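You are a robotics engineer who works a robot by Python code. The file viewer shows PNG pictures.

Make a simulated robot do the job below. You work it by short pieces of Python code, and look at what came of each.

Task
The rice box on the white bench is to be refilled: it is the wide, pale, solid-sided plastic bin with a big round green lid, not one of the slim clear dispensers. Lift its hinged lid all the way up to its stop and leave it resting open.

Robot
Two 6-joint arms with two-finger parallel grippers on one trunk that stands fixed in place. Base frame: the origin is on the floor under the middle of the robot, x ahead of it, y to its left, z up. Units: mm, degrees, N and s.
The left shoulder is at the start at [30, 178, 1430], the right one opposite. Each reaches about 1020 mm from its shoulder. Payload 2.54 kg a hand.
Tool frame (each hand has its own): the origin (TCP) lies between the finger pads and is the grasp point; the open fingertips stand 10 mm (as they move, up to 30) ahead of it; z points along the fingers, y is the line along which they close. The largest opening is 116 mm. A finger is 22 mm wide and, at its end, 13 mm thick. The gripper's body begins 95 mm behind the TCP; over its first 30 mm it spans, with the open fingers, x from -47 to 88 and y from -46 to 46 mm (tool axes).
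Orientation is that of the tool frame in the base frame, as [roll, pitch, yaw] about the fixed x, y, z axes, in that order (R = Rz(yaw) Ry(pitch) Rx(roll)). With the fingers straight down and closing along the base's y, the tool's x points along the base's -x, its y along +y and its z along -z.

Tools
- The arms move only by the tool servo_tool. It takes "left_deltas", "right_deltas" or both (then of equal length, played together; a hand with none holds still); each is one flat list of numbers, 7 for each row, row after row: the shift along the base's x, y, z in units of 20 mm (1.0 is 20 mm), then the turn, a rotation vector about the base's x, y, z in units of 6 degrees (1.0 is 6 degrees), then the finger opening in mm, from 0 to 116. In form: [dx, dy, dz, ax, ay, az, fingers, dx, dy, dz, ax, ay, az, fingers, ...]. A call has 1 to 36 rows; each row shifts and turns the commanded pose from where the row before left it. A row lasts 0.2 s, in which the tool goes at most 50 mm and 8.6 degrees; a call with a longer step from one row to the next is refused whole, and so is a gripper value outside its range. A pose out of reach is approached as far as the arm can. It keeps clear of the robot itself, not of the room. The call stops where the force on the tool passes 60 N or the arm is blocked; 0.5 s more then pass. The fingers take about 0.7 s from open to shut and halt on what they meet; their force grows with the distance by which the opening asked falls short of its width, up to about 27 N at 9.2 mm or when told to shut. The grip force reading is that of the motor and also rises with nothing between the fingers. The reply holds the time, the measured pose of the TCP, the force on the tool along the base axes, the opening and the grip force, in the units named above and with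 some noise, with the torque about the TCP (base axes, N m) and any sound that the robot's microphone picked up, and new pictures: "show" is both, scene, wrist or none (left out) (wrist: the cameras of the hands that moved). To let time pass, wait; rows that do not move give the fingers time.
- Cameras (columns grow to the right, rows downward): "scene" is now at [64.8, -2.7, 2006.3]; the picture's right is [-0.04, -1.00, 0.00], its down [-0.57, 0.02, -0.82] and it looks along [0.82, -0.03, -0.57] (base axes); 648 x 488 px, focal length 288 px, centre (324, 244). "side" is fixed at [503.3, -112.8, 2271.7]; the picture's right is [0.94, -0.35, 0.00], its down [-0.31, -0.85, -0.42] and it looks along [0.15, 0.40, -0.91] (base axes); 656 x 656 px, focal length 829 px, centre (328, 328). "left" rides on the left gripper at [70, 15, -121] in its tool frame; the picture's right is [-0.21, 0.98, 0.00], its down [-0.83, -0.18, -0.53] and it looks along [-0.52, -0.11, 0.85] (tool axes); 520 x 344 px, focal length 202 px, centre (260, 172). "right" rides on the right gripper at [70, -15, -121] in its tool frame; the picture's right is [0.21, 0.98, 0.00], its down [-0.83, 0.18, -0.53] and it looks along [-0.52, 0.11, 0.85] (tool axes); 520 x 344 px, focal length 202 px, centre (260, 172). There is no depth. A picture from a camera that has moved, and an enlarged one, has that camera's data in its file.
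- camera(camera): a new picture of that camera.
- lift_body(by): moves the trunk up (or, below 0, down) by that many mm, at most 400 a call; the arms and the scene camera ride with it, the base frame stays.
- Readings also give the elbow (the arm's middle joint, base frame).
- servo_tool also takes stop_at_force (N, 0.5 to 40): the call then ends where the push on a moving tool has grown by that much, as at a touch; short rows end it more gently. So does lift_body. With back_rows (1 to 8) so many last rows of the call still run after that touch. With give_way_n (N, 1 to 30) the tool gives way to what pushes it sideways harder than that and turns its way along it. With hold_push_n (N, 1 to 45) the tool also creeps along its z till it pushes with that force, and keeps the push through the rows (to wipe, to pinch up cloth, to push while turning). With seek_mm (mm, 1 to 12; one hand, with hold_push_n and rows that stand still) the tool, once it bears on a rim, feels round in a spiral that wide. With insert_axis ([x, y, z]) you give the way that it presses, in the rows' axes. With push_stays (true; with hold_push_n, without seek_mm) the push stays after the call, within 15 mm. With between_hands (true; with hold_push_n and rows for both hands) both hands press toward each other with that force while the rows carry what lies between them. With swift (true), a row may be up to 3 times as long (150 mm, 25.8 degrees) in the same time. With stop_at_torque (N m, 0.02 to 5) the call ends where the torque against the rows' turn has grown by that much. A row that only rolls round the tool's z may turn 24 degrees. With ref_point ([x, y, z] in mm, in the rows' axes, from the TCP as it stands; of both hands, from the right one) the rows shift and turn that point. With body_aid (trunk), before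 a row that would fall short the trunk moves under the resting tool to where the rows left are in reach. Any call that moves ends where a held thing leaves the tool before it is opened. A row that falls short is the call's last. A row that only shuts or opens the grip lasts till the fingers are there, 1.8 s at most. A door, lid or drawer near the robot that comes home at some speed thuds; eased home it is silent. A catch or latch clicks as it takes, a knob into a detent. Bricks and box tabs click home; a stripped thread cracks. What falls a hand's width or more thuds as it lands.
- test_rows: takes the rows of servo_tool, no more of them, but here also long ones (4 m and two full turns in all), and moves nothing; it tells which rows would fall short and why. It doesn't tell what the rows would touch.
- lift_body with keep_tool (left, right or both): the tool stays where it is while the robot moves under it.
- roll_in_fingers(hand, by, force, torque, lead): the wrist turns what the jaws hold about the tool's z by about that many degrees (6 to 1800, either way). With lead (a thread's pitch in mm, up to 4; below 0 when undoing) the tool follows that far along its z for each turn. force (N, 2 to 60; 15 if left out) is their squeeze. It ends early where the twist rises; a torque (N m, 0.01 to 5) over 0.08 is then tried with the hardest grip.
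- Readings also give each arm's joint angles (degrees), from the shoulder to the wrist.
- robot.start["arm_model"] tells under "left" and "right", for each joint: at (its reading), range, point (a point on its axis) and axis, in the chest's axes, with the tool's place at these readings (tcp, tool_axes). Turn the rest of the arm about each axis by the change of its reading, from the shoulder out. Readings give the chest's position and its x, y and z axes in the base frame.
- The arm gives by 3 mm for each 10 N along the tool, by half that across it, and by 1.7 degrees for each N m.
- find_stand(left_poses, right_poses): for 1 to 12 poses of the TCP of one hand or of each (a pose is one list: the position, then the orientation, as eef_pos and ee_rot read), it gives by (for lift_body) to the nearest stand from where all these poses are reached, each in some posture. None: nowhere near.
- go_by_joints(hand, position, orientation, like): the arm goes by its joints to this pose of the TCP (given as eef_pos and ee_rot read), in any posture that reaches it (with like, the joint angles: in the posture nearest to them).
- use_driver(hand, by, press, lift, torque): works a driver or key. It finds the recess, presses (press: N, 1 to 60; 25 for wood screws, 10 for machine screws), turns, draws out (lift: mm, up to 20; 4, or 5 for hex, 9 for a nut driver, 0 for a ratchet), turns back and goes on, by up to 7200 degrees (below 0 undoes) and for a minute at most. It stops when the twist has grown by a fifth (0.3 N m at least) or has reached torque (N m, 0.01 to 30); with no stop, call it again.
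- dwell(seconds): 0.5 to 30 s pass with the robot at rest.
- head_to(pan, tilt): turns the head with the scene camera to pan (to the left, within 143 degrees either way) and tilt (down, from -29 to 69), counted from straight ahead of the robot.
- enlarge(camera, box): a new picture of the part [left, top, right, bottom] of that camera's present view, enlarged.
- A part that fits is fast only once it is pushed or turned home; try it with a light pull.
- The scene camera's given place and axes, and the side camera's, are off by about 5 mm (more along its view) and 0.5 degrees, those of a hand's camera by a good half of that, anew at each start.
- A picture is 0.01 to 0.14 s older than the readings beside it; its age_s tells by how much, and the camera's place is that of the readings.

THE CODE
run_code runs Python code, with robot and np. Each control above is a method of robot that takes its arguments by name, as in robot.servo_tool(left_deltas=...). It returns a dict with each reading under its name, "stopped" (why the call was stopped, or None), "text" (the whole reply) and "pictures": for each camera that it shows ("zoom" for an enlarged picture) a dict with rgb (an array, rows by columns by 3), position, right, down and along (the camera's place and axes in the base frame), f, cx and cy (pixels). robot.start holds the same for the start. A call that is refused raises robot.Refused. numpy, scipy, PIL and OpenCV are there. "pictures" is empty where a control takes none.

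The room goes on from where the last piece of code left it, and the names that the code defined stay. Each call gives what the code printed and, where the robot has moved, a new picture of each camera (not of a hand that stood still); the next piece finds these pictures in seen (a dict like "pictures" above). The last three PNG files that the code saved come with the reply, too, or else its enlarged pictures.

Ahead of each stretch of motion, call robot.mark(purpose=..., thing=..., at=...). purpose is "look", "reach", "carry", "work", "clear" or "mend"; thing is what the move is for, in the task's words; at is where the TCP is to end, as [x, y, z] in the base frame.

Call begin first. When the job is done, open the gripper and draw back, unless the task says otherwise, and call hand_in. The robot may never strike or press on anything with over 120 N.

Request:
begin()

```text
The code runs in /workdir/runs/start0.
clock: 0.0
left_eef_pos: [398.6, 259.4, 1627.8]
left_ee_rot: [180.0, -0.1, -179.9]
left_ft_force: [0.3, -0.3, -0.2]
left_moment: [-0.03, 0.02, 0.0]
left_opening: 115.9
left_gripper_force: 0.0
left_joint angles: [12.3, -6.4, 0.0, 73.3, 0.0, 89.9, -12.3]
left_elbow: [-7.5, 171.7, 1779.9]
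right_eef_pos: [424.9, -74.0, 1671.2]
right_ee_rot: [180.0, -0.1, 180.0]
right_ft_force: [-0.7, 0.4, 0.5]
right_moment: [-0.02, -0.02, 0.02]
right_opening: 115.8
right_gripper_force: 0.2
right_joint angles: [-14.8, 1.1, 0.0, 65.7, 0.0, 89.9, 14.8]
right_elbow: [33.7, -176.0, 1781.1]
trunk travel left (down, up): [-478.0, 62.0]
chest position: [2.8, 1.1, 1429.5]
chest axes: [[1.0, 0.0, -0.0019], [0.0, 1.0, -0.0004], [0.0019, 0.0004, 1.0]]
head pan, tilt: [-2.2, 34.7]
at 0 s; pictures: scene, right, left, side
```

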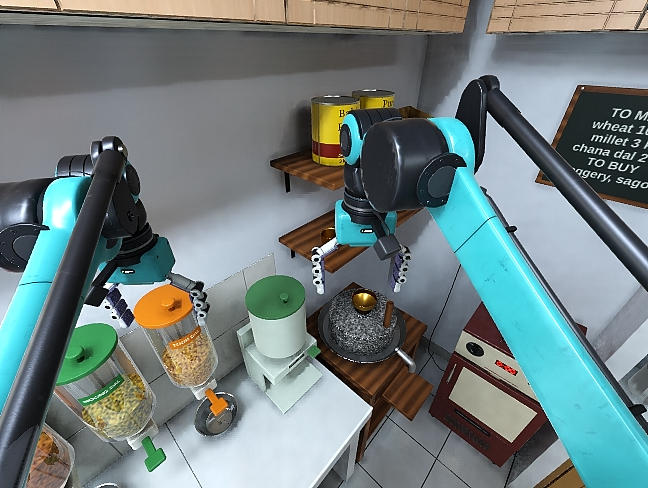

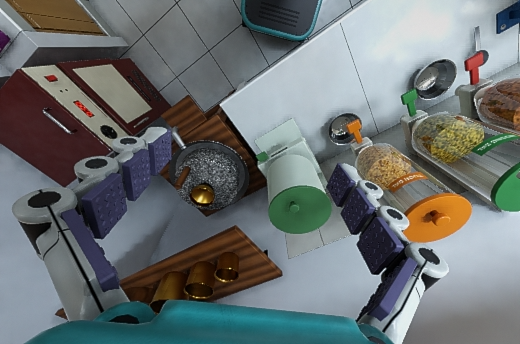

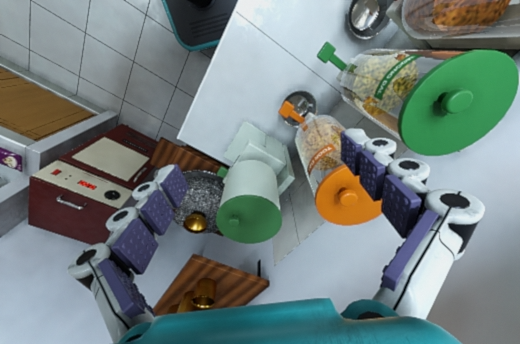

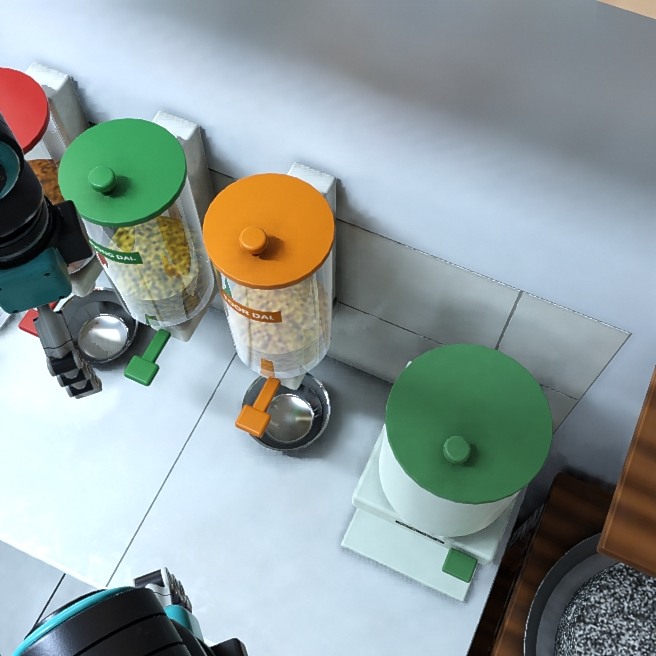

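```python
from PIL import Image
print(robot.start.keys())
print(robot.start['arm_model'])
for k,p in robot.start['pictures'].items():
    print(k,{a:b for a,b in p.items() if a!='rgb'})
z1=robot.enlarge(camera='side',box=[330,320,610,600])['pictures']['zoom']
z2=robot.enlarge(camera='scene',box=[216,260,346,390])['pictures']['zoom']
z3=robot.enlarge(camera='right',box=[245,150,355,260])['pictures']['zoom']
for z in (z1,z2,z3): print({a:b for a,b in z.items() if a!='rgb'}, z['rgb'].shape)
```

```text
dict_keys(['stopped', 'text', 'clock', 'left_eef_pos', 'left_ee_rot', 'left_ft_force', 'left_moment', 'left_opening', 'left_gripper_force', 'left_joint angles', 'left_elbow', 'right_eef_pos', 'right_ee_rot', 'right_ft_force', 'right_moment', 'right_opening', 'right_gripper_force', 'right_joint angles', 'right_elbow', 'trunk travel left (down, up)', 'chest position', 'chest axes', 'head pan, tilt', 'pictures', 'arm_model'])
{'left': {'at': [12.28, -6.36, 0.0, 73.34, 0.01, 89.95, -12.28], 'range': [[-129.0, 129.0], [-52.0, 84.0], [0.0, 0.0], [28.0, 167.0], [-164.0, 164.0], [-115.0, 115.0], [-172.0, 172.0]], 'point': [[27.6, 177.6, -162.3], [27.3, 177.6, 1.4], [15.7, 175.0, 106.8], [-11.6, 169.1, 352.8], [293.8, 235.6, 447.0], [391.5, 256.9, 447.2], [391.6, 256.9, 382.2]], 'axis': [[-0.0019, -0.0004, 1.0], [0.0, 0.0, 0.0], [0.0, 0.0, 0.0], [0.0, 0.0, 0.0], [-0.9771, -0.2128, -0.0019], [-0.2128, 0.9771, -0.0001], [-0.0028, -0.0005, 1.0]], 'slides': [False, False, False, False, False, False, False], 'tcp': [392.2, 257.0, 202.2], 'tool_axes': [[-1.0, 0.0, -0.0028], [0.0, 1.0, 0.0005], [0.0028, 0.0005, -1.0]]}, 'right': {'at': [-14.79, 1.12, 0.0, 65.72, -0.02, 89.95, 14.79], 'range': [[-129.0, 129.0], [-52.0, 84.0], [0.0, 0.0], [28.0, 167.0], [-164.0, 164.0], [-115.0, 115.0], [-172.0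, 172.0]], 'point': [[27.6, -178.6, -162.5], [27.3, -178.7, 1.3], [29.1, -178.2, 107.4], [33.4, -177.1, 354.8], [320.8, -101.2, 489.6], [417.5, -75.6, 489.8], [417.6, -75.6, 424.8]], 'axis': [[0.0019, 0.0004, -1.0], [0.0, 0.0, 0.0], [0.0, 0.0, 0.0], [0.0, 0.0, 0.0], [0.9669, 0.2553, 0.0019], [-0.2553, 0.9669, -0.0004], [0.0028, 0.0004, -1.0]], 'slides': [False, False, False, False, False, False, False], 'tcp': [418.2, -75.5, 244.8], 'tool_axes': [[-1.0, 0.0, -0.0028], [0.0, 1.0, 0.0004], [0.0028, 0.0004, -1.0]]}}
scene {'position': array([  64.8,   -2.7, 2006.3]), 'right': array([-3.830e-02, -9.993e-01,  5.000e-04]), 'down': array([-0.5702,  0.0215, -0.8212]), 'along': array([ 0.8206, -0.0317, -0.5706]), 'f': 288.1, 'cx': 324.0, 'cy': 244.0, 'age_s': 0.022}
right {'position': array([ 352.7,  -90.3, 1792.2]), 'right': array([-2.160e-01,  9.764e-01, -3.000e-04]), 'down': array([0.8256, 0.1829, 0.5338]), 'along': array([ 0.5213,  0.1151, -0.8456]), 'f': 201.9, 'cx': 260.0, 'cy': 172.0, 'age_s': 0.024}
left {'position': array([ 328.8,  274.4, 1750.3]), 'right': array([2.150e-01, 9.766e-01, 3.000e-04]), 'down': array([ 0.8256, -0.1819,  0.5341]), 'along': array([ 0.5217, -0.1145, -0.8455]), 'f': 201.9, 'cx': 260.0, 'cy': 172.0, 'age_s': 0.033}
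side {'position': array([ 503.3, -112.8, 2271.7]), 'right': array([ 0.9376, -0.3476,  0.    ]), 'down': array([-0.3146, -0.8487, -0.425 ]), 'along': array([ 0.1477,  0.3985, -0.9052]), 'f': 828.9, 'cx': 328.0, 'cy': 328.0, 'age_s': 0.033}
{'position': array([ 503.3, -112.8, 2271.7]), 'right': array([ 0.9376, -0.3476,  0.    ]), 'down': array([-0.3146, -0.8487, -0.425 ]), 'along': array([ 0.1477,  0.3985, -0.9052]), 'f': 1941.9, 'cx': -4.7, 'cy': 18.7, 'age_s': 0.033} (656, 656, 3)
{'position': array([  64.8,   -2.7, 2006.3]), 'right': array([-3.830e-02, -9.993e-01,  5.000e-04]), 'down': array([-0.5702,  0.0215, -0.8212]), 'along': array([ 0.8206, -0.0317, -0.5706]), 'f': 1081.6, 'cx': 485.4, 'cy': -60.1, 'age_s': 0.022} (488, 648, 3)
{'position': array([ 352.7,  -90.3, 1792.2]), 'right': array([-2.160e-01,  9.764e-01, -3.000e-04]), 'down': array([0.8256, 0.1829, 0.5338]), 'along': array([ 0.5213,  0.1151, -0.8456]), 'f': 631.3, 'cx': 134.9, 'cy': 68.8, 'age_s': 0.024} (344, 520, 3)
at 0 s; pictures: 002_zoom.png, 003_zoom.png, 004_zoom.png
```

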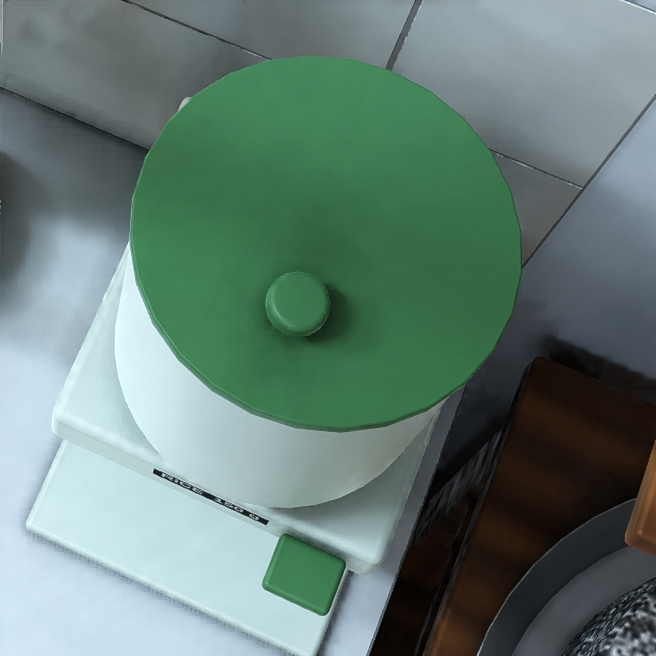

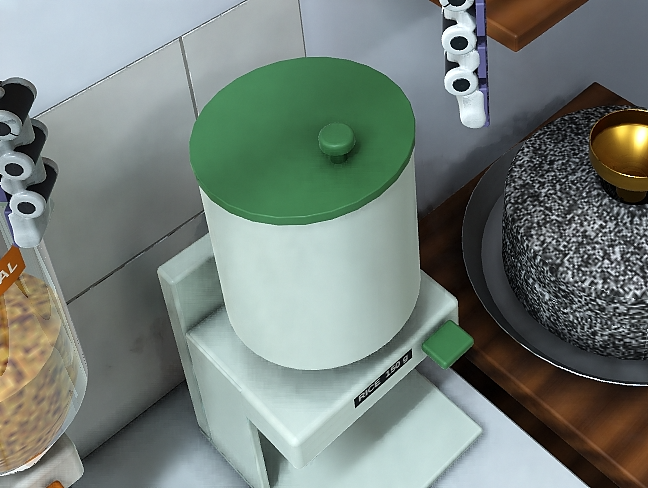

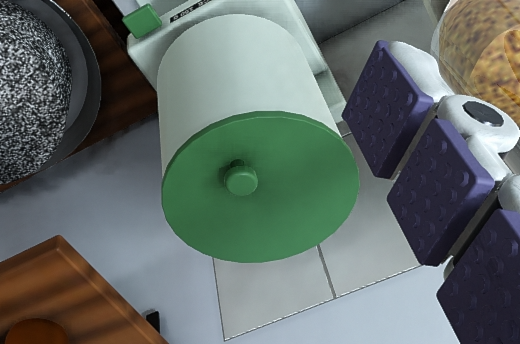

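```python
z4=robot.enlarge(camera='left',box=[195,150,305,260])['pictures']['zoom']
def ray(p,u,v):
    d=p['along']+p['right']*(u-p['cx'])/p['f']+p['down']*(v-p['cy'])/p['f']
    return np.array(p['position'],float), d/np.linalg.norm(d)
def tri(obs):
    A=np.zeros((3,3));b=np.zeros(3)
    rs=[ray(*o) for o in obs]
    for o,d in rs:
        M=np.eye(3)-np.outer(d,d);A+=M;b+=M@o
    x=np.linalg.solve(A,b)
    return x,[round(float(np.linalg.norm(np.cross(x-o,d))),1) for o,d in rs]
def proj(p,X):
    X=np.array(X,float)-p['position']
    return np.array([p['cx']+p['f']*(X@p['right'])/(X@p['along']),p['cy']+p['f']*(X@p['down'])/(X@p['along'])]).T
def onz(p,u,v,z):
    o,d=ray(p,u,v);return o+d*(z-o[2])/d[2]
np.set_printoptions(precision=2,suppress=True)
print(tri([(z1,298,301),(z2,336,135),(z3,241,183)]))
print('button',tri([(z1,305,572),(z2,449,342),(z3,141,21)]))
zk=robot.enlarge(camera='side',box=[425,420,490,485])['pictures']['zoom']
zk2=robot.enlarge(camera='scene',box=[264,283,304,313])['pictures']['zoom']
```

```text
(array([ 744.46,  101.82, 1330.39]), [0.5, 0.9, 0.7])
button (array([ 758.15,    9.33, 1008.94]), [2.5, 1.2, 2.3])
at 0 s; pictures: 005_zoom.png, 006_zoom.png, 007_zoom.png
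```

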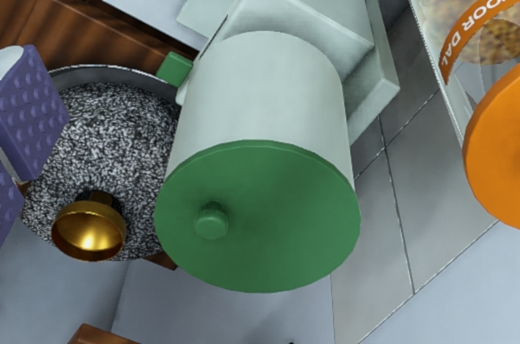

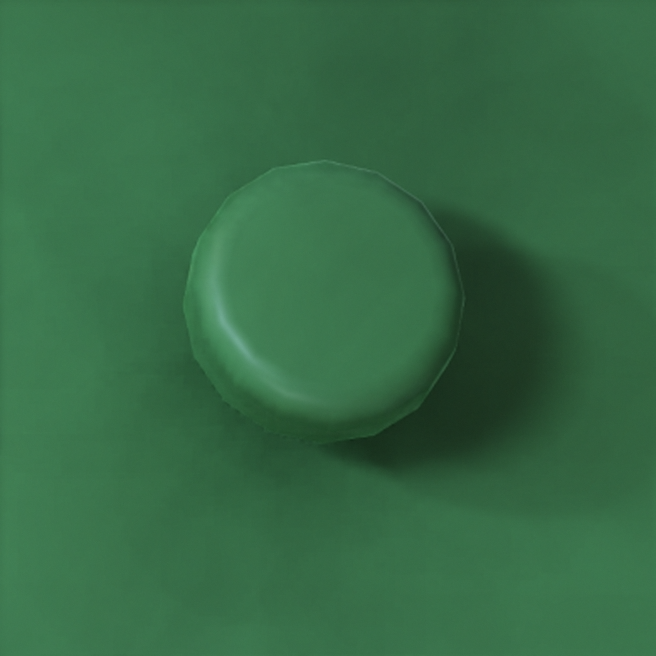

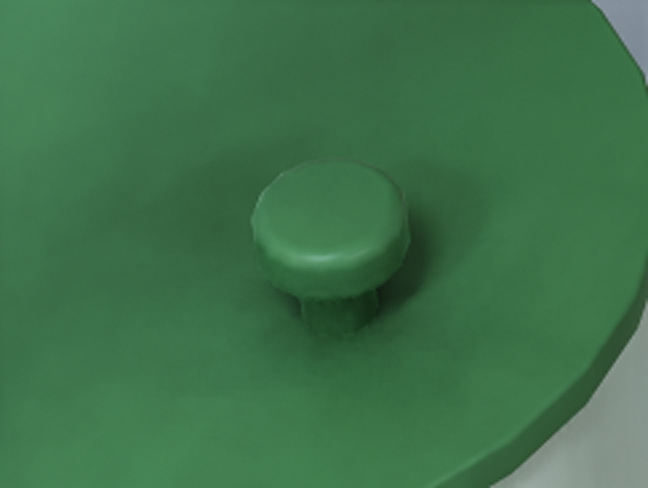

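```python
import cv2
from scipy.optimize import least_squares
K,e=tri([(zk,331,290),(zk2,329,208),(z3,241,184),(z4,211,224)]);print('knob top',K,e)
print('knob dia', 280/zk['f']*((K-zk['position'])@zk['along']), 158/zk2['f']*((K-zk2['position'])@zk2['along']), 77/zk2['f']*((K-zk2['position'])@zk2['along']))
def contour(z,pt):
    im=z['rgb'].astype(int)
    m=((im[...,1]-im[...,0]>25)&(im[...,1]-im[...,2]>12)).astype(np.uint8)
    m=cv2.morphologyEx(m,cv2.MORPH_CLOSE,np.ones((3,3)))
    n,l=cv2.connectedComponents(m)
    mm=(l==l[pt[1],pt[0]]).astype(np.uint8)
    c=max(cv2.findContours(mm,cv2.RETR_EXTERNAL,cv2.CHAIN_APPROX_NONE)[0],key=len)[:,0,:]
    return c
Z=[z1,z2,z3,z4];C=[contour(z1,(330,180)),contour(z2,(270,130)),contour(z3,(290,200)),contour(z4,(280,230))]
th=np.linspace(0,2*np.pi,120)
def res(x,idx=range(4)):
    cx,cy,cz,r,t=x
    P=np.vstack([np.c_[cx+r*np.cos(th),cy+r*np.sin(th),np.full_like(th,zz)] for zz in (cz,cz-t)])
    out=[]
    for i in idx:
        h=cv2.convexHull(proj(Z[i],P).astype(np.float32))
        s=((np.array([cx,cy,cz])-Z[i]['position'])@Z[i]['along'])/Z[i]['f']
        cc=C[i][np.linspace(0,len(C[i])-1,80).astype(int)]
        out+=[s*cv2.pointPolygonTest(h,(float(a),float(b)),True) for a,b in cc]
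    return np.array(out)
s=least_squares(res,[770,140,1305,100,7],diff_step=1e-4);print(s.x,np.std(s.fun))
# box direction
for name,a,b,zz in [('base front',(27,530),(300,656),850),('body front',(53,422),(370,565),1030),('label',(155,469),(269,521),1020)]:
    d=onz(z1,*b,zz)-onz(z1,*a,zz);print(name,np.degrees(np.arctan2(d[1],d[0])))
S=robot.start['pictures']
d=onz(S['side'],631,333,1100)-onz(S['side'],337,219,1100);print('tile top',np.degrees(np.arctan2(d[1],d[0])))
print('tile corner',tri([(S['side'],631,333),(S['scene'],274,253),(S['right'],289,259),(S['left'],275,265)]))
print('base corner',tri([(S['side'],342,545),(S['scene'],283,415),(S['right'],292,118),(S['left'],245,122)]))
print('shelf corner',tri([(S['side'],598,548),(z2,517,45),(z3,58,237),(S['left'],193,254)]))
print('stem foot', [proj(zk2,[K[0],K[1],zz]) for zz in (1330,1320,1315,1310,1305,1300,1295)])
```

```text
knob top [ 747.66  103.34 1325.25] [1.0, 3.1, 1.7, 3.2]
knob dia 32.767784286631354 32.407364954426804 15.793462667663695
[ 781.72  138.65 1299.66  102.38    9.72] 1.1992008411716222
base front -44.81623156614656
body front -44.88638057594106
label -45.12673394097409
tile top -44.925504341805436
tile corner (array([1030.54,  174.41, 1294.75]), [1.4, 7.1, 5.0, 4.6])
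base corner (array([622.26, 135.46, 794.54]), [1.1, 3.1, 2.8, 1.0])
shelf corner (array([ 841.49,  -60.41, 1342.84]), [2.5, 2.8, 1.7, 2.5])
stem foot [array([316.37, 202.86]), array([320.24, 237.82]), array([322.16, 255.14]), array([324.06, 272.36]), array([325.96, 289.48]), array([327.84, 306.5 ]), array([329.72, 323.41])]
at 0 s; pictures: none, as the robot has not moved
```

```python
za=robot.enlarge(camera='scene',box=[200,140,400,290])['pictures']['zoom']
zb=robot.enlarge(camera='right',box=[210,190,370,296])['pictures']['zoom']
zc=robot.enlarge(camera='left',box=[180,190,340,296])['pictures']['zoom']
```

```text
at 0 s; pictures: 008_zoom.png, 009_zoom.png, 010_zoom.png
```

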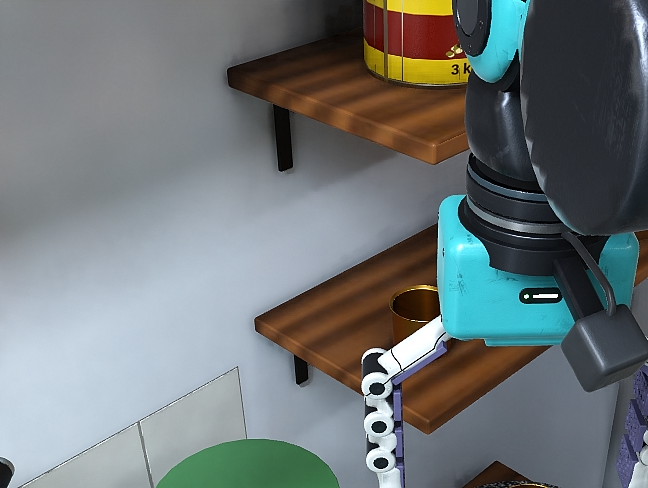

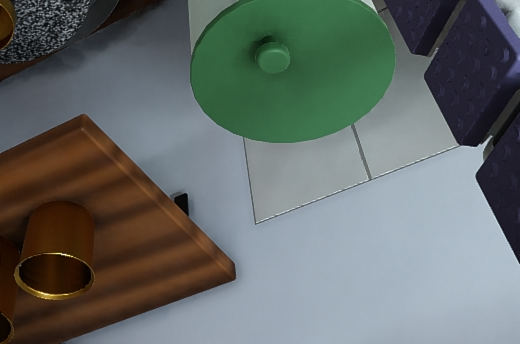

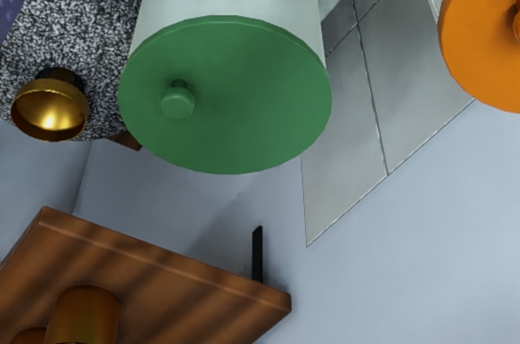

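```python
zg=robot.enlarge(camera='scene',box=[260,150,460,300])['pictures']['zoom']
zh=robot.enlarge(camera='scene',box=[60,200,240,335])['pictures']['zoom']
zi=robot.enlarge(camera='side',box=[0,200,210,410])['pictures']['zoom']
```

```text
at 0 s; pictures: 011_zoom.png, 012_zoom.png, 013_zoom.png
```

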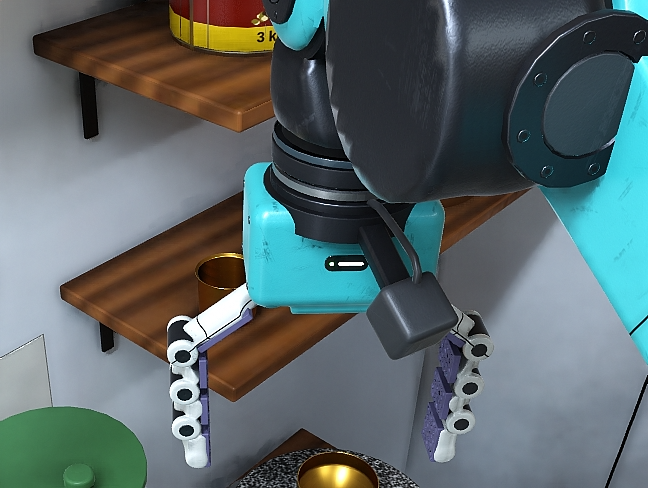

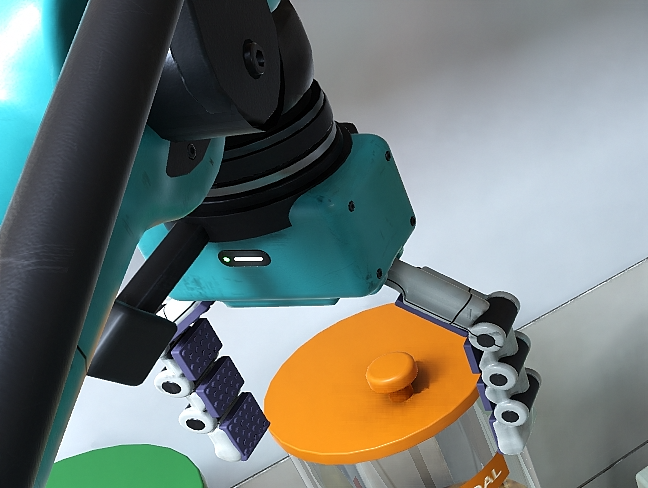

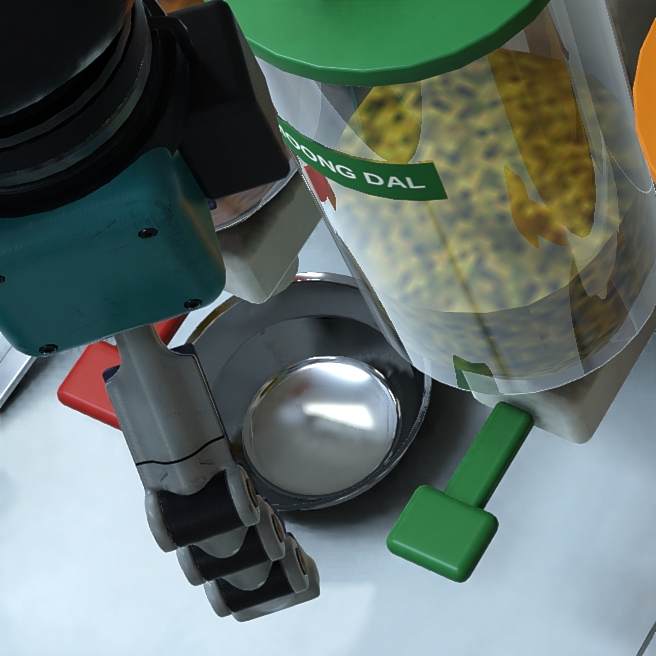

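```python
from scipy.spatial.transform import Rotation as Rot
obs={
'knob':[('side',zk,331,290),('scene',zk2,329,208),('right',z3,241,184),('left',z4,211,224)],
'button':[('side',z1,305,572),('scene',z2,449,342),('right',z3,141,21)],
'tilec':[('side',S['side'],631.5,333),('scene',za,238,367),('right',zb,255,223),('left',zc,307,246)],
'tilej':[('side',S['side'],521,291),('scene',za,138,422),('right',zb,370,180),('left',zc,387,175)],
'shelfF':[('side',S['side'],599,546),('scene',za,428,423),('right',zb,84,122),('left',zc,42,217)],
'shelfB':[('scene',za,255,319),('right',zb,235,279),('left',zc,291,310)],
'oknob':[('side',S['side'],254,238),('scene',zh,390,367),('right',S['right'],441,221),('left',S['left'],350,199)],
'gknob':[('side',S['side'],101,177),('scene',S['scene'],74,351),('left',S['left'],461,101)],
'bench':[('scene',S['scene'],373,406),('right',S['right'],220,105),('left',S['left'],177,139)],
}
cams=['side','scene','right','left'];sg=dict(side=1,scene=1,right=.6,left=.6)
def adj(p,c):
    R=Rot.from_rotvec(np.radians(c[3:6])).as_matrix();q=dict(p)
    q['position']=p['position']+c[:3]
    for k in('right','down','along'):q[k]=R@p[k]
    return q
names=list(obs)
X0=np.concatenate([np.zeros(24)]+[tri([o[1:] for o in obs[n]])[0] for n in names]+[s.x])
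def circ_res(x,z,c):
    cx,cy,cz,r,t=x
    cc=c[np.linspace(0,len(c)-1,40).astype(int)]
    out=[]
    for a,b in cc:
        out.append(min(np.linalg.norm(onz(z,a+.5,b+.5,zz)[:2]-[cx,cy])-r for zz in(cz,cz-t/2,cz-t)))
    return np.array(out)
def F(x):
    cc={n:x[6*i:6*i+6] for i,n in enumerate(cams)};r=[]
    for n in cams:r+=list(cc[n][:3]/(4*sg[n]))+list(cc[n][3:]/(.35*sg[n]))
    for i,n in enumerate(names):
        P=x[24+3*i:27+3*i]
        for c,p,u,v in obs[n]:
            r+=list((proj(adj(p,cc[c]),P)-[u,v])*S[c]['f']/p['f']/(0.7 if p is S[c] else (0.5 if c=='side' else .3)))
    for i,n in enumerate(cams): r+=list(circ_res(x[-5:],adj(Z[i],cc[n]),C[i])/1.5)
    return np.array(r)
B=least_squares(F,X0);x=B.x
CC={n:x[6*i:6*i+6] for i,n in enumerate(cams)};print(CC,np.std(B.fun))
U=np.array([1,1,0])/2**.5;V=np.array([1,-1,0])/2**.5;W=np.array([0,0,1.])
def uvz(P):P=np.array(P);return np.array([P@U,P@V,P[2]])
def xyz(u,v,z):return u*U+v*V+z*W
for i,n in enumerate(names):P=x[24+3*i:27+3*i];print(n,P,uvz(P))
print('lid',x[-5:],uvz(x[-5:-2]))
sc=adj(za,CC['scene'])
vs=uvz(x[24+12:27+12])[1]
for px in[(227,69),(434,146)]:
    o,d=ray(sc,*px);P=o+d*(vs-o@V)/(d@V);print('upper shelf',uvz(P))
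sd=adj(S['side'],CC['side']);zo=x[24+18+2]-28
print('orange',[uvz(onz(sd,*px,zo)) for px in[(204,230),(334,230),(269,174),(269,287)]], 'post',uvz(onz(sd,335,178,zo-20)))
s2=adj(z2,CC['scene'])
for px in[(203,205),(226,315),(416,190),(420,280)]:
    o,d=ray(s2,*px);n=np.cross(d,W);n/=np.linalg.norm(n);print('bin r',(x[-5:-2]-o)@n)
```

```text
{'side': array([-0.4 ,  2.51,  1.6 , -0.02,  0.32,  0.08]), 'scene': array([-4.53,  0.8 ,  3.23,  0.04, -0.08,  0.19]), 'right': array([ 1.88,  2.03, -1.26,  0.19,  0.15,  0.02]), 'left': array([-0.1 , -3.22, -0.48, -0.13, -0.17, -0.16])} 0.5319092497257722
knob [ 738.33  103.34 1335.54] [ 595.15  449.   1335.54]
button [ 748.09   12.16 1023.98] [ 537.58  520.38 1023.98]
tilec [1015.72  172.38 1307.39] [ 840.11  596.33 1307.39]
tilej [ 909.08  275.64 1309.57] [ 837.72  447.91 1309.57]
shelfF [ 830.08  -55.9  1361.67] [ 547.43  626.48 1361.67]
shelfB [1035.27  147.5  1366.96] [ 836.34  627.75 1366.96]
oknob [ 589.42  374.12 1474.3 ] [ 681.33  152.24 1474.3 ]
gknob [ 447.64  511.61 1479.1 ] [ 678.29  -45.24 1479.1 ]
bench [ 627.02 -215.94  826.19] [290.68 596.06 826.19]
lid [ 771.99  138.16 1310.6   100.68    9.47] [ 643.58  448.19 1310.6 ]
upper shelf [ 835.63  626.48 1683.13]
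upper shelf [ 545.75  626.48 1681.18]
orange [array([ 680.76,   83.79, 1446.3 ]), array([ 743.77,  221.7 , 1446.3 ]), array([ 782.94,  117.59, 1446.3 ]), array([ 645.04,  186.25, 1446.3 ])] post [ 823.59  186.59 1426.3 ]
bin r 98.5602165275779
bin r 99.49510212686451
bin r -98.64674227392841
bin r -97.82966736040873
at 0 s; pictures: none, as the robot has not moved
```

```python
H=xyz(743,449,1303); KR,KN=148,27
def lidax(t):
    t=np.radians(t);return -np.cos(t)*U+np.sin(t)*W, np.sin(t)*U+np.cos(t)*W
def pose(t,beta,phi,ahead=14):
    er,n=lidax(t);b,f=np.radians([beta,phi])
    ip=np.cos(b)*er-np.sin(b)*V
    z=-(np.cos(f)*ip+np.sin(f)*n); xx=-(np.cos(f)*n-np.sin(f)*ip)
    R=np.c_[xx,np.cross(z,xx),z]
    return H+KR*er+KN*n-ahead*z,Rot.from_matrix(R)
def cur(r):return np.array(r['left_eef_pos'],float),Rot.from_euler('xyz',r['left_ee_rot'],degrees=True)
def rows(p0,ps,gs):
    out=[];p,R=p0
    if np.isscalar(gs):gs=[gs]*len(ps)
    for (q,Q),g in zip(ps,gs):
        out+=list((q-p)/20)+list((Q*R.inv()).as_rotvec(degrees=True)/6)+[g];p,R=q,Q
    return [float(a) for a in out]
P0=cur(robot.start)
for beta in(45,50,55,60,65):
    ps=[pose(t,beta,10-17*t/96) for t in (0,15,30,45,60,75,85,96)]
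    print(beta,ps[-1][0],robot.test_rows(left_deltas=rows(P0,ps,60))['text'])
    print(robot.find_stand(left_poses=[list(map(float,p))+list(map(float,R.as_euler('xyz',degrees=True))) for p,R in ps])['text'])
```

```text
45 [ 865.38  244.29 1457.32] every row is in reach
by: None
50 [ 864.73  244.8  1456.43] every row is in reach
by: None
55 [ 864.14  245.25 1455.47] every row is in reach
by: 0.0
60 [ 863.6   245.64 1454.46] every row is in reach
by: 0.0
65 [ 863.13  245.96 1453.39] every row is in reach
by: 0.0
at 0 s; pictures: scene, side
```

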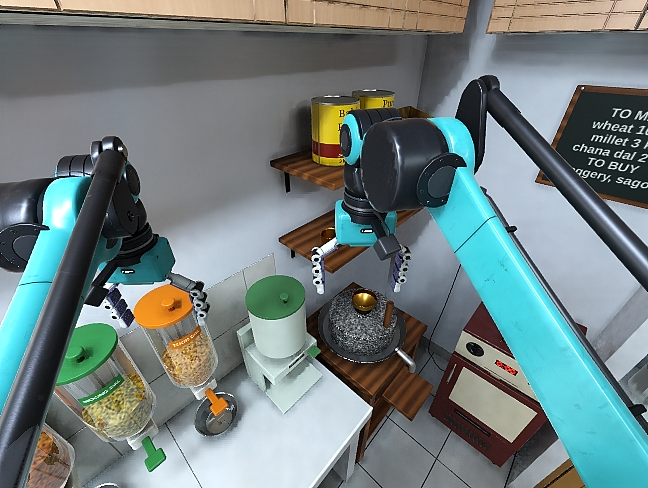

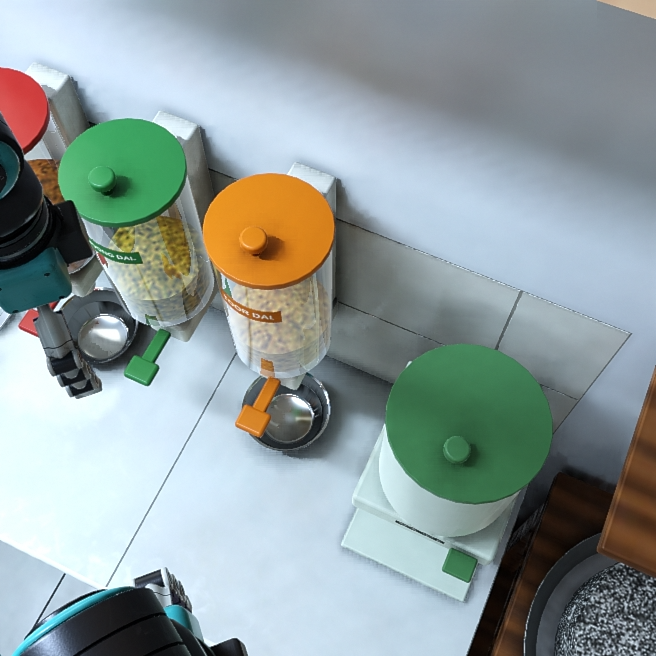

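```python
BETA=60
def lerp(a,b,s):return a[0]+(b[0]-a[0])*s, Rot.from_rotvec((b[1]*a[1].inv()).as_rotvec()*s)*a[1]
def ease(n,k=3):
    w=np.minimum(1,np.minimum(np.arange(1,n+1),np.arange(n,0,-1))/k);return np.cumsum(w)/w.sum()
ip0=-np.cos(np.radians(BETA))*U-np.sin(np.radians(BETA))*V
p,R=pose(0,BETA,22);WP=(p+60*ip0+40*W,R)
ss=ease(15);rw=rows(P0,[lerp(P0,WP,s_) for s_ in ss],[116-56*s_ for s_ in ss])
t=robot.test_rows(left_deltas=rw)['text'];print(t,WP[0])
if 'every row' in t:
    robot.mark(purpose='reach',thing="knob of the rice box's lid",at=[float(a) for a in pose(0,BETA,8)[0]])
    r=robot.servo_tool(left_deltas=rw);print(r['text'])
    zl=robot.enlarge(camera='left',box=[130,60,390,232])['pictures']['zoom']
    zs=robot.enlarge(camera='side',box=[280,320,560,600])['pictures']['zoom']
    zn=robot.enlarge(camera='scene',box=[190,260,330,365])['pictures']['zoom']
```

```text
every row is in reach [ 667.73  122.13 1375.24]
clock: 4.3
left_eef_pos: [665.7, 121.1, 1377.8]
left_ee_rot: [179.7, 67.8, 164.6]
left_ft_force: [0.0, -1.0, -0.5]
left_moment: [0.03, -0.02, 0.04]
left_opening: 59.8
left_gripper_force: 0.0
left_joint angles: [0.1, 24.4, 0.0, 149.0, 32.7, 26.5, -35.8]
left_elbow: [174.9, 178.9, 1751.9]
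right_eef_pos: [424.8, -74.2, 1671.5]
right_ee_rot: [180.0, -0.1, 180.0]
right_ft_force: [0.1, 0.5, -0.1]
right_moment: [0.0, 0.01, 0.01]
right_opening: 115.8
right_gripper_force: 0.2
right_joint angles: [-14.8, 1.1, 0.0, 65.6, 0.0, 90.0, 14.9]
right_elbow: [36.0, -176.2, 1784.0]
left joints allow a turn about the tool's z of: [130.0, -210.0]
trunk travel left (down, up): [-478.0, 62.0]
chest position: [3.0, 0.4, 1429.9]
chest axes: [[1.0, 0.0, -0.0023], [0.0, 1.0, -0.0002], [0.0023, 0.0002, 1.0]]
head pan, tilt: [-2.2, 34.7]
at 4 s; pictures: scene, left, side, 027_zoom.png, 028_zoom.png, 029_zoom.png
```

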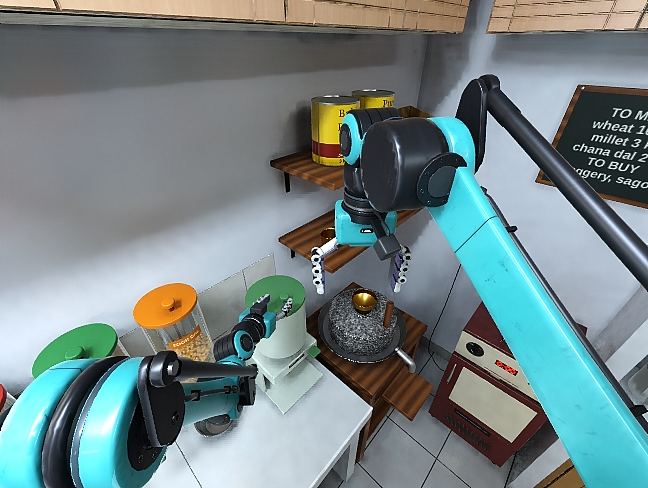

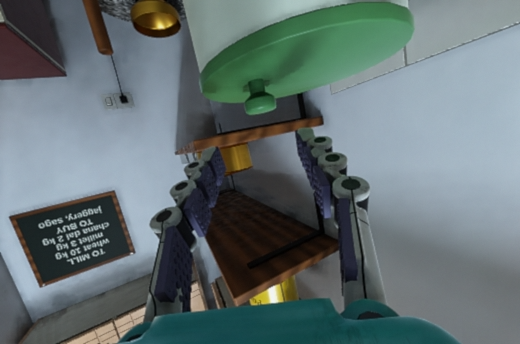

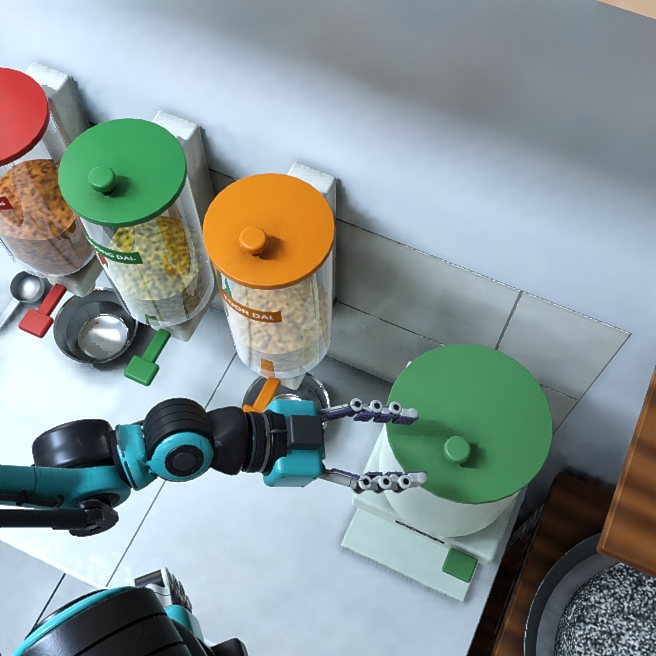

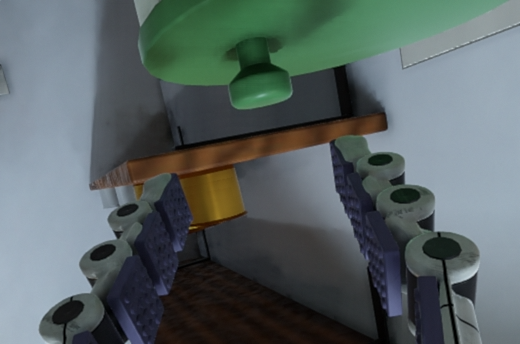

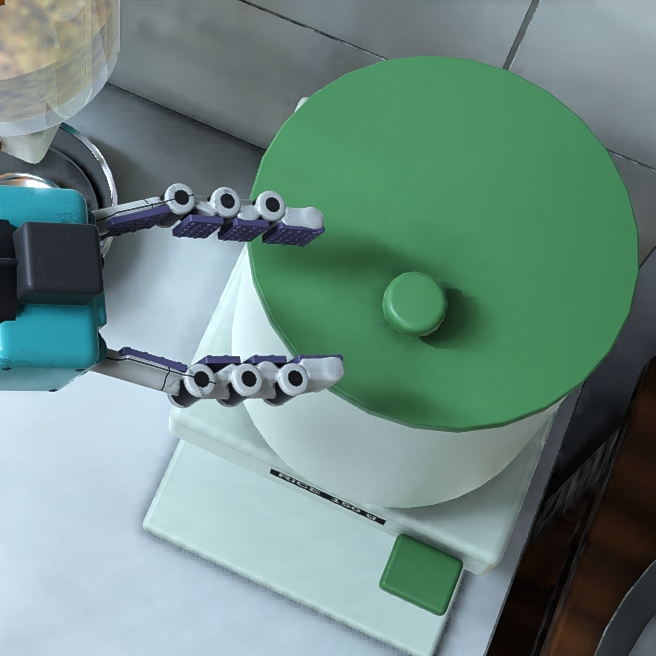

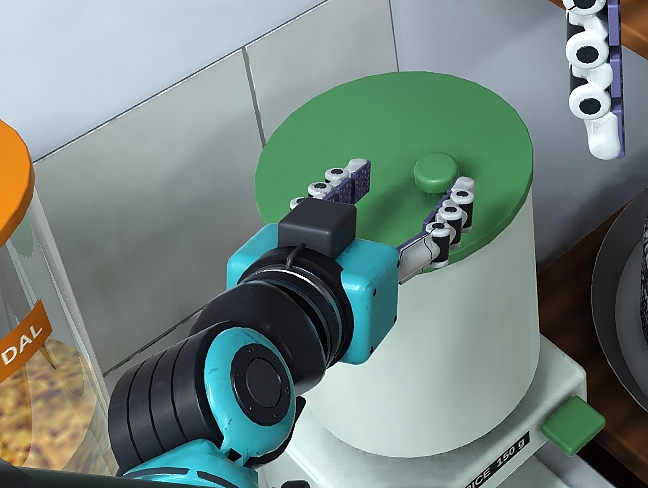

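```python
L1=seen['left']
zl2=robot.enlarge(camera='left',box=[180,0,430,165])['pictures']['zoom']
zl3=robot.enlarge(camera='left',box=[215,65,305,125])['pictures']['zoom']
def adj(p,c):
    M=np.c_[p['right'],p['down'],p['along']]
    R=Rot.from_rotvec(M@np.radians(c[3:6])).as_matrix();q=dict(p)
    q['position']=p['position']+M@c[:3]
    for k in('right','down','along'):q[k]=R@p[k]
    return q
obs['knob'].append(('left',zl,262,101))
obs['tilec'].append(('left',zl,402,69))
obs['shelfB'].append(('left',zl,387,129))
obs['shelfF'].append(('left',zl,131,182))
C5=contour(zl2,(300,80))
def F2(x):
    return np.concatenate([F(x),circ2(x[-5:],adj(zl2,x[18:24]),C5)/.7])
def circ2(x,z,c):
    cx,cy,cz,r,t=x
    P=np.vstack([np.c_[cx+r*np.cos(th),cy+r*np.sin(th),np.full_like(th,zz)] for zz in (cz,cz-t)])
    q=proj(z,P);a=np.linspace(0,2*np.pi,24,endpoint=False);D=np.c_[np.cos(a),np.sin(a)].T
    return ((q@D).max(0)-((c+.5)@D).max(0))*((x[:3]-z['position'])@z['along'])/z['f']
B=least_squares(F2,np.concatenate([np.zeros(24),x[24:]]),loss='soft_l1');x=B.x
CC={n:x[6*i:6*i+6] for i,n in enumerate(cams)};print(CC,np.std(B.fun),np.abs(B.fun).max())
for i,n in enumerate(names):P=x[24+3*i:27+3*i];print(n,P,uvz(P))
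print('lid',x[-5:],uvz(x[-5:-2]))
p,R=cur(r)
for a in ([(zs,'side',323,230),(zl,'left',None,None),(zn,'scene',370,161)],[(zs,'side',343,355),(zn,'scene',456,180)]):
    P,e=tri([(adj(z,CC[c]),u,v) for z,c,u,v in a if u]);print('tip upper corner in tool',R.inv().apply(P-p),e)
P,e=tri([(adj(zs,CC['side']),100,226),(adj(zn,CC['scene']),304,198)]);print('box',R.inv().apply(P-p),e)
P,e=tri([(adj(zs,CC['side']),178,198),(adj(zn,CC['scene']),299,202)]);print('j',R.inv().apply(P-p),e)
P,e=tri([(adj(zs,CC['side']),202,380),(adj(zn,CC['scene']),438,228)]);print('j',R.inv().apply(P-p),e)
P,e=tri([(adj(zs,CC['side']),294,378),(adj(zn,CC['scene']),462,195)]);print('j',R.inv().apply(P-p),e)
P,e=tri([(adj(zs,CC['side']),269,206),(adj(zn,CC['scene']),336,173)]);print('j',R.inv().apply(P-p),e)
K=x[24:27];print([(d,proj(adj(zl3,CC['left']),K-[0,0,d])) for d in(0,5,10,15,20,25)])
```

```text
{'side': array([-0.96, -1.98,  0.4 , -0.09, -0.22,  0.29]), 'scene': array([-0.39,  0.18, -6.61, -0.06, -0.13, -0.02]), 'right': array([1.53, 0.15, 4.36, 0.22, 0.12, 0.21]), 'left': array([-2.87, -0.25,  2.4 , -0.  , -0.07,  0.17])} 1.5423625201698776 17.46411402775613
knob [ 739.73  103.25 1332.02] [ 596.07  450.06 1332.02]
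button [ 749.81   12.16 1015.44] [ 538.8   521.6  1015.44]
tilec [1020.31  172.48 1300.15] [ 843.42  599.51 1300.15]
tilej [ 913.44  276.85 1302.36] [ 841.66  450.14 1302.36]
shelfF [ 830.57  -57.3  1357.28] [ 546.78  627.82 1357.28]
shelfB [1041.97  147.52 1358.74] [ 841.1   632.47 1358.74]
oknob [ 591.92  376.47 1469.29] [ 684.76  152.35 1469.29]
gknob [ 449.97  516.69 1472.96] [ 683.54  -47.18 1472.96]
bench [ 628.14 -218.37  812.87] [289.76 598.57 812.87]
lid [ 774.81  138.66 1303.95  101.17   10.07] [ 645.92  449.83 1303.95]
tip upper corner in tool [-12.06  27.69  25.53] [0.3, 0.3]
tip upper corner in tool [ -7.55 -31.99  28.89] [0.5, 0.5]
box [ -44.57   13.74 -105.11] [0.5, 0.5]
j [-13.23  41.19 -50.51] [0.7, 0.7]
j [-11.35 -46.25 -47.89] [0.0, 0.0]
j [-12.58 -45.39  -1.48] [0.2, 0.2]
j [-13.07  38.82  -2.69] [0.1, 0.1]
[(0, array([265.51, 260.54])), (5, array([259.68, 231.57])), (10, array([253.81, 202.37])), (15, array([247.89, 172.94])), (20, array([241.92, 143.26])), (25, array([235.9 , 113.35]))]
at 4 s; pictures: 031_zoom.png, 032_zoom.png
```

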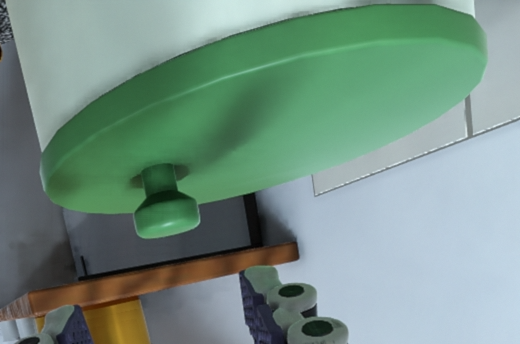

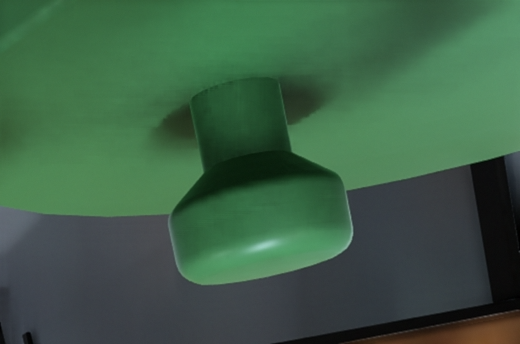

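```python
C5=C5[~((C5[:,0]>128)&(C5[:,0]<205)&(C5[:,1]>195))]
pW,RW=cur(r)
fj=[('left',zl,127,211,1,-1,0),('left',zl,380,160,1,1,0),('left',zl,103,252,1,-1,1),('left',zl,404,196,1,1,1),('left',zl,66,313,1,-1,2),('left',zl,443,247,1,1,2),
('side',zs,294,378,-1,-1,0),('side',zs,269,206,-1,1,0),('side',zs,202,380,-1,-1,2),('side',zs,178,198,-1,1,2),
('scene',zn,462,195,-1,-1,0),('scene',zn,336,173,-1,1,0),('scene',zn,438,228,-1,-1,2)]
def F3(y):
    x=y[:-4];hx,hy,z0,dz=y[-4:];cc={n:x[6*i:6*i+6] for i,n in enumerate(cams)};e=[]
    for c,z,u,v,sx,sy,k in fj:
        P=pW+RW.apply([sx*hx,sy*hy,z0-k*dz]);q=adj(z,cc[c])
        e+=list((proj(q,P)-[u,v])*((P-q['position'])@q['along'])/q['f']/1.0)
    return np.concatenate([F2(x),e])
B=least_squares(F3,np.r_[x,12.5,42,-2,23],loss='soft_l1');x=B.x[:-4]
CC={n:x[6*i:6*i+6] for i,n in enumerate(cams)};print(CC,np.std(B.fun),np.abs(B.fun).max(),B.x[-4:],B.fun[-26:])
for i,n in enumerate(names):P=x[24+3*i:27+3*i];print(n,P,uvz(P))
print('lid',x[-5:],uvz(x[-5:-2]))
K=x[24:27];print([(d,proj(adj(zl3,CC['left']),K-[0,0,d])) for d in(0,5,10,15,20,25,30)])
```

```text
{'side': array([-1.06, -3.19, -0.68,  0.01, -0.23,  0.27]), 'scene': array([-2.17, -0.11, -8.12, -0.04, -0.19, -0.03]), 'right': array([3.05, 0.8 , 4.24, 0.18, 0.18, 0.18]), 'left': array([ 0.2 , -1.  ,  1.43, -0.05, -0.04,  0.11])} 0.6077594665822366 4.315938184090912 [11.87 42.76 -0.85 23.86] [-0.58 -0.06  0.87 -0.3  -0.31  0.31  0.64 -0.18  0.62  0.07 -0.36  0.37
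 -0.04  0.56  0.62 -0.46 -0.73 -0.84  0.94  1.25  0.23  0.32  0.07  0.19
 -0.8  -0.47]
knob [ 741.01  106.19 1331.78] [ 599.06  448.88 1331.78]
button [ 751.41   15.18 1013.96] [ 542.06  520.59 1013.96]
tilec [1022.39  175.83 1299.82] [ 847.27  598.61 1299.82]
tilej [ 915.47  280.65 1301.6 ] [ 845.78  448.89 1301.6 ]
shelfF [ 831.94  -54.77 1357.39] [ 549.54  627.   1357.39]
shelfB [1043.88  150.88 1358.68] [ 844.83  631.45 1358.68]
oknob [ 592.71  380.3  1468.85] [ 688.02  150.2  1468.85]
gknob [ 450.21  521.12 1472.28] [ 686.84  -50.14 1472.28]
bench [ 629.48 -216.12  811.39] [292.29 597.93 811.39]
lid [ 776.37  141.83 1303.08  101.64    9.75] [ 649.26  448.69 1303.08]
[(0, array([265.39, 260.41])), (5, array([259.62, 231.57])), (10, array([253.8, 202.5])), (15, array([247.93, 173.19])), (20, array([242.02, 143.65])), (25, array([236.06, 113.87])), (30, array([230.05,  83.84]))]
at 4 s; pictures: none, as the robot has not moved
```

```python
H=xyz(750,448.8,1296); KR,KN=151,32
G=pose(0,BETA,7,15)
c0=cur(r)
ps=[]
for s_ in ease(7,2.5):
    q,Q=lerp(c0,G,s_); q[2]=c0[0][2]+(G[0][2]-c0[0][2])*(1-(1-s_)**1.4); ps.append((q,Q))
rw=rows(c0,ps,60)
t=robot.test_rows(left_deltas=rw)['text'];print(t,G[0],G[1].as_euler('xyz',degrees=True))
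if 'every row' in t:
    robot.mark(purpose='reach',thing="knob of the rice box's lid",at=[float(a) for a in G[0]])
    r=robot.servo_tool(left_deltas=rw);print(r['text'])
    zs=robot.enlarge(camera='side',box=[360,350,560,550])['pictures']['zoom']
    zn=robot.enlarge(camera='scene',box=[225,265,325,340])['pictures']['zoom']
    zr=robot.enlarge(camera='right',box=[255,175,345,235])['pictures']['zoom']
```

```text
every row is in reach [ 726.53  110.06 1329.83] [180.  83. 165.]
clock: 6.2
left_eef_pos: [729.0, 110.4, 1329.4]
left_ee_rot: [179.8, 83.2, 164.5]
left_ft_force: [-0.4, -0.6, 0.0]
left_moment: [0.03, 0.0, -0.03]
left_opening: 59.8
left_gripper_force: 0.1
left_joint angles: [-0.6, 46.8, 0.0, 161.8, 64.3, 16.0, -65.3]
left_elbow: [289.6, 174.1, 1672.2]
right_eef_pos: [425.0, -74.2, 1671.5]
right_ee_rot: [180.0, -0.1, 180.0]
right_ft_force: [0.7, 0.9, 0.3]
right_moment: [-0.01, 0.01, 0.0]
right_opening: 115.8
right_gripper_force: 0.0
right_joint angles: [-14.9, 0.9, 0.0, 65.6, 0.0, 89.9, 14.9]
right_elbow: [35.1, -176.8, 1784.2]
left joints allow a turn about the tool's z of: [110.0, -240.0]
trunk travel left (down, up): [-478.0, 62.0]
chest position: [5.2, 0.4, 1428.5]
chest axes: [[1.0, 0.0, -0.0028], [0.0, 1.0, -0.0002], [0.0028, 0.0002, 1.0]]
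head pan, tilt: [-2.2, 34.7]
at 6 s; pictures: scene, left, side, 035_zoom.png, 036_zoom.png, 037_zoom.png
```

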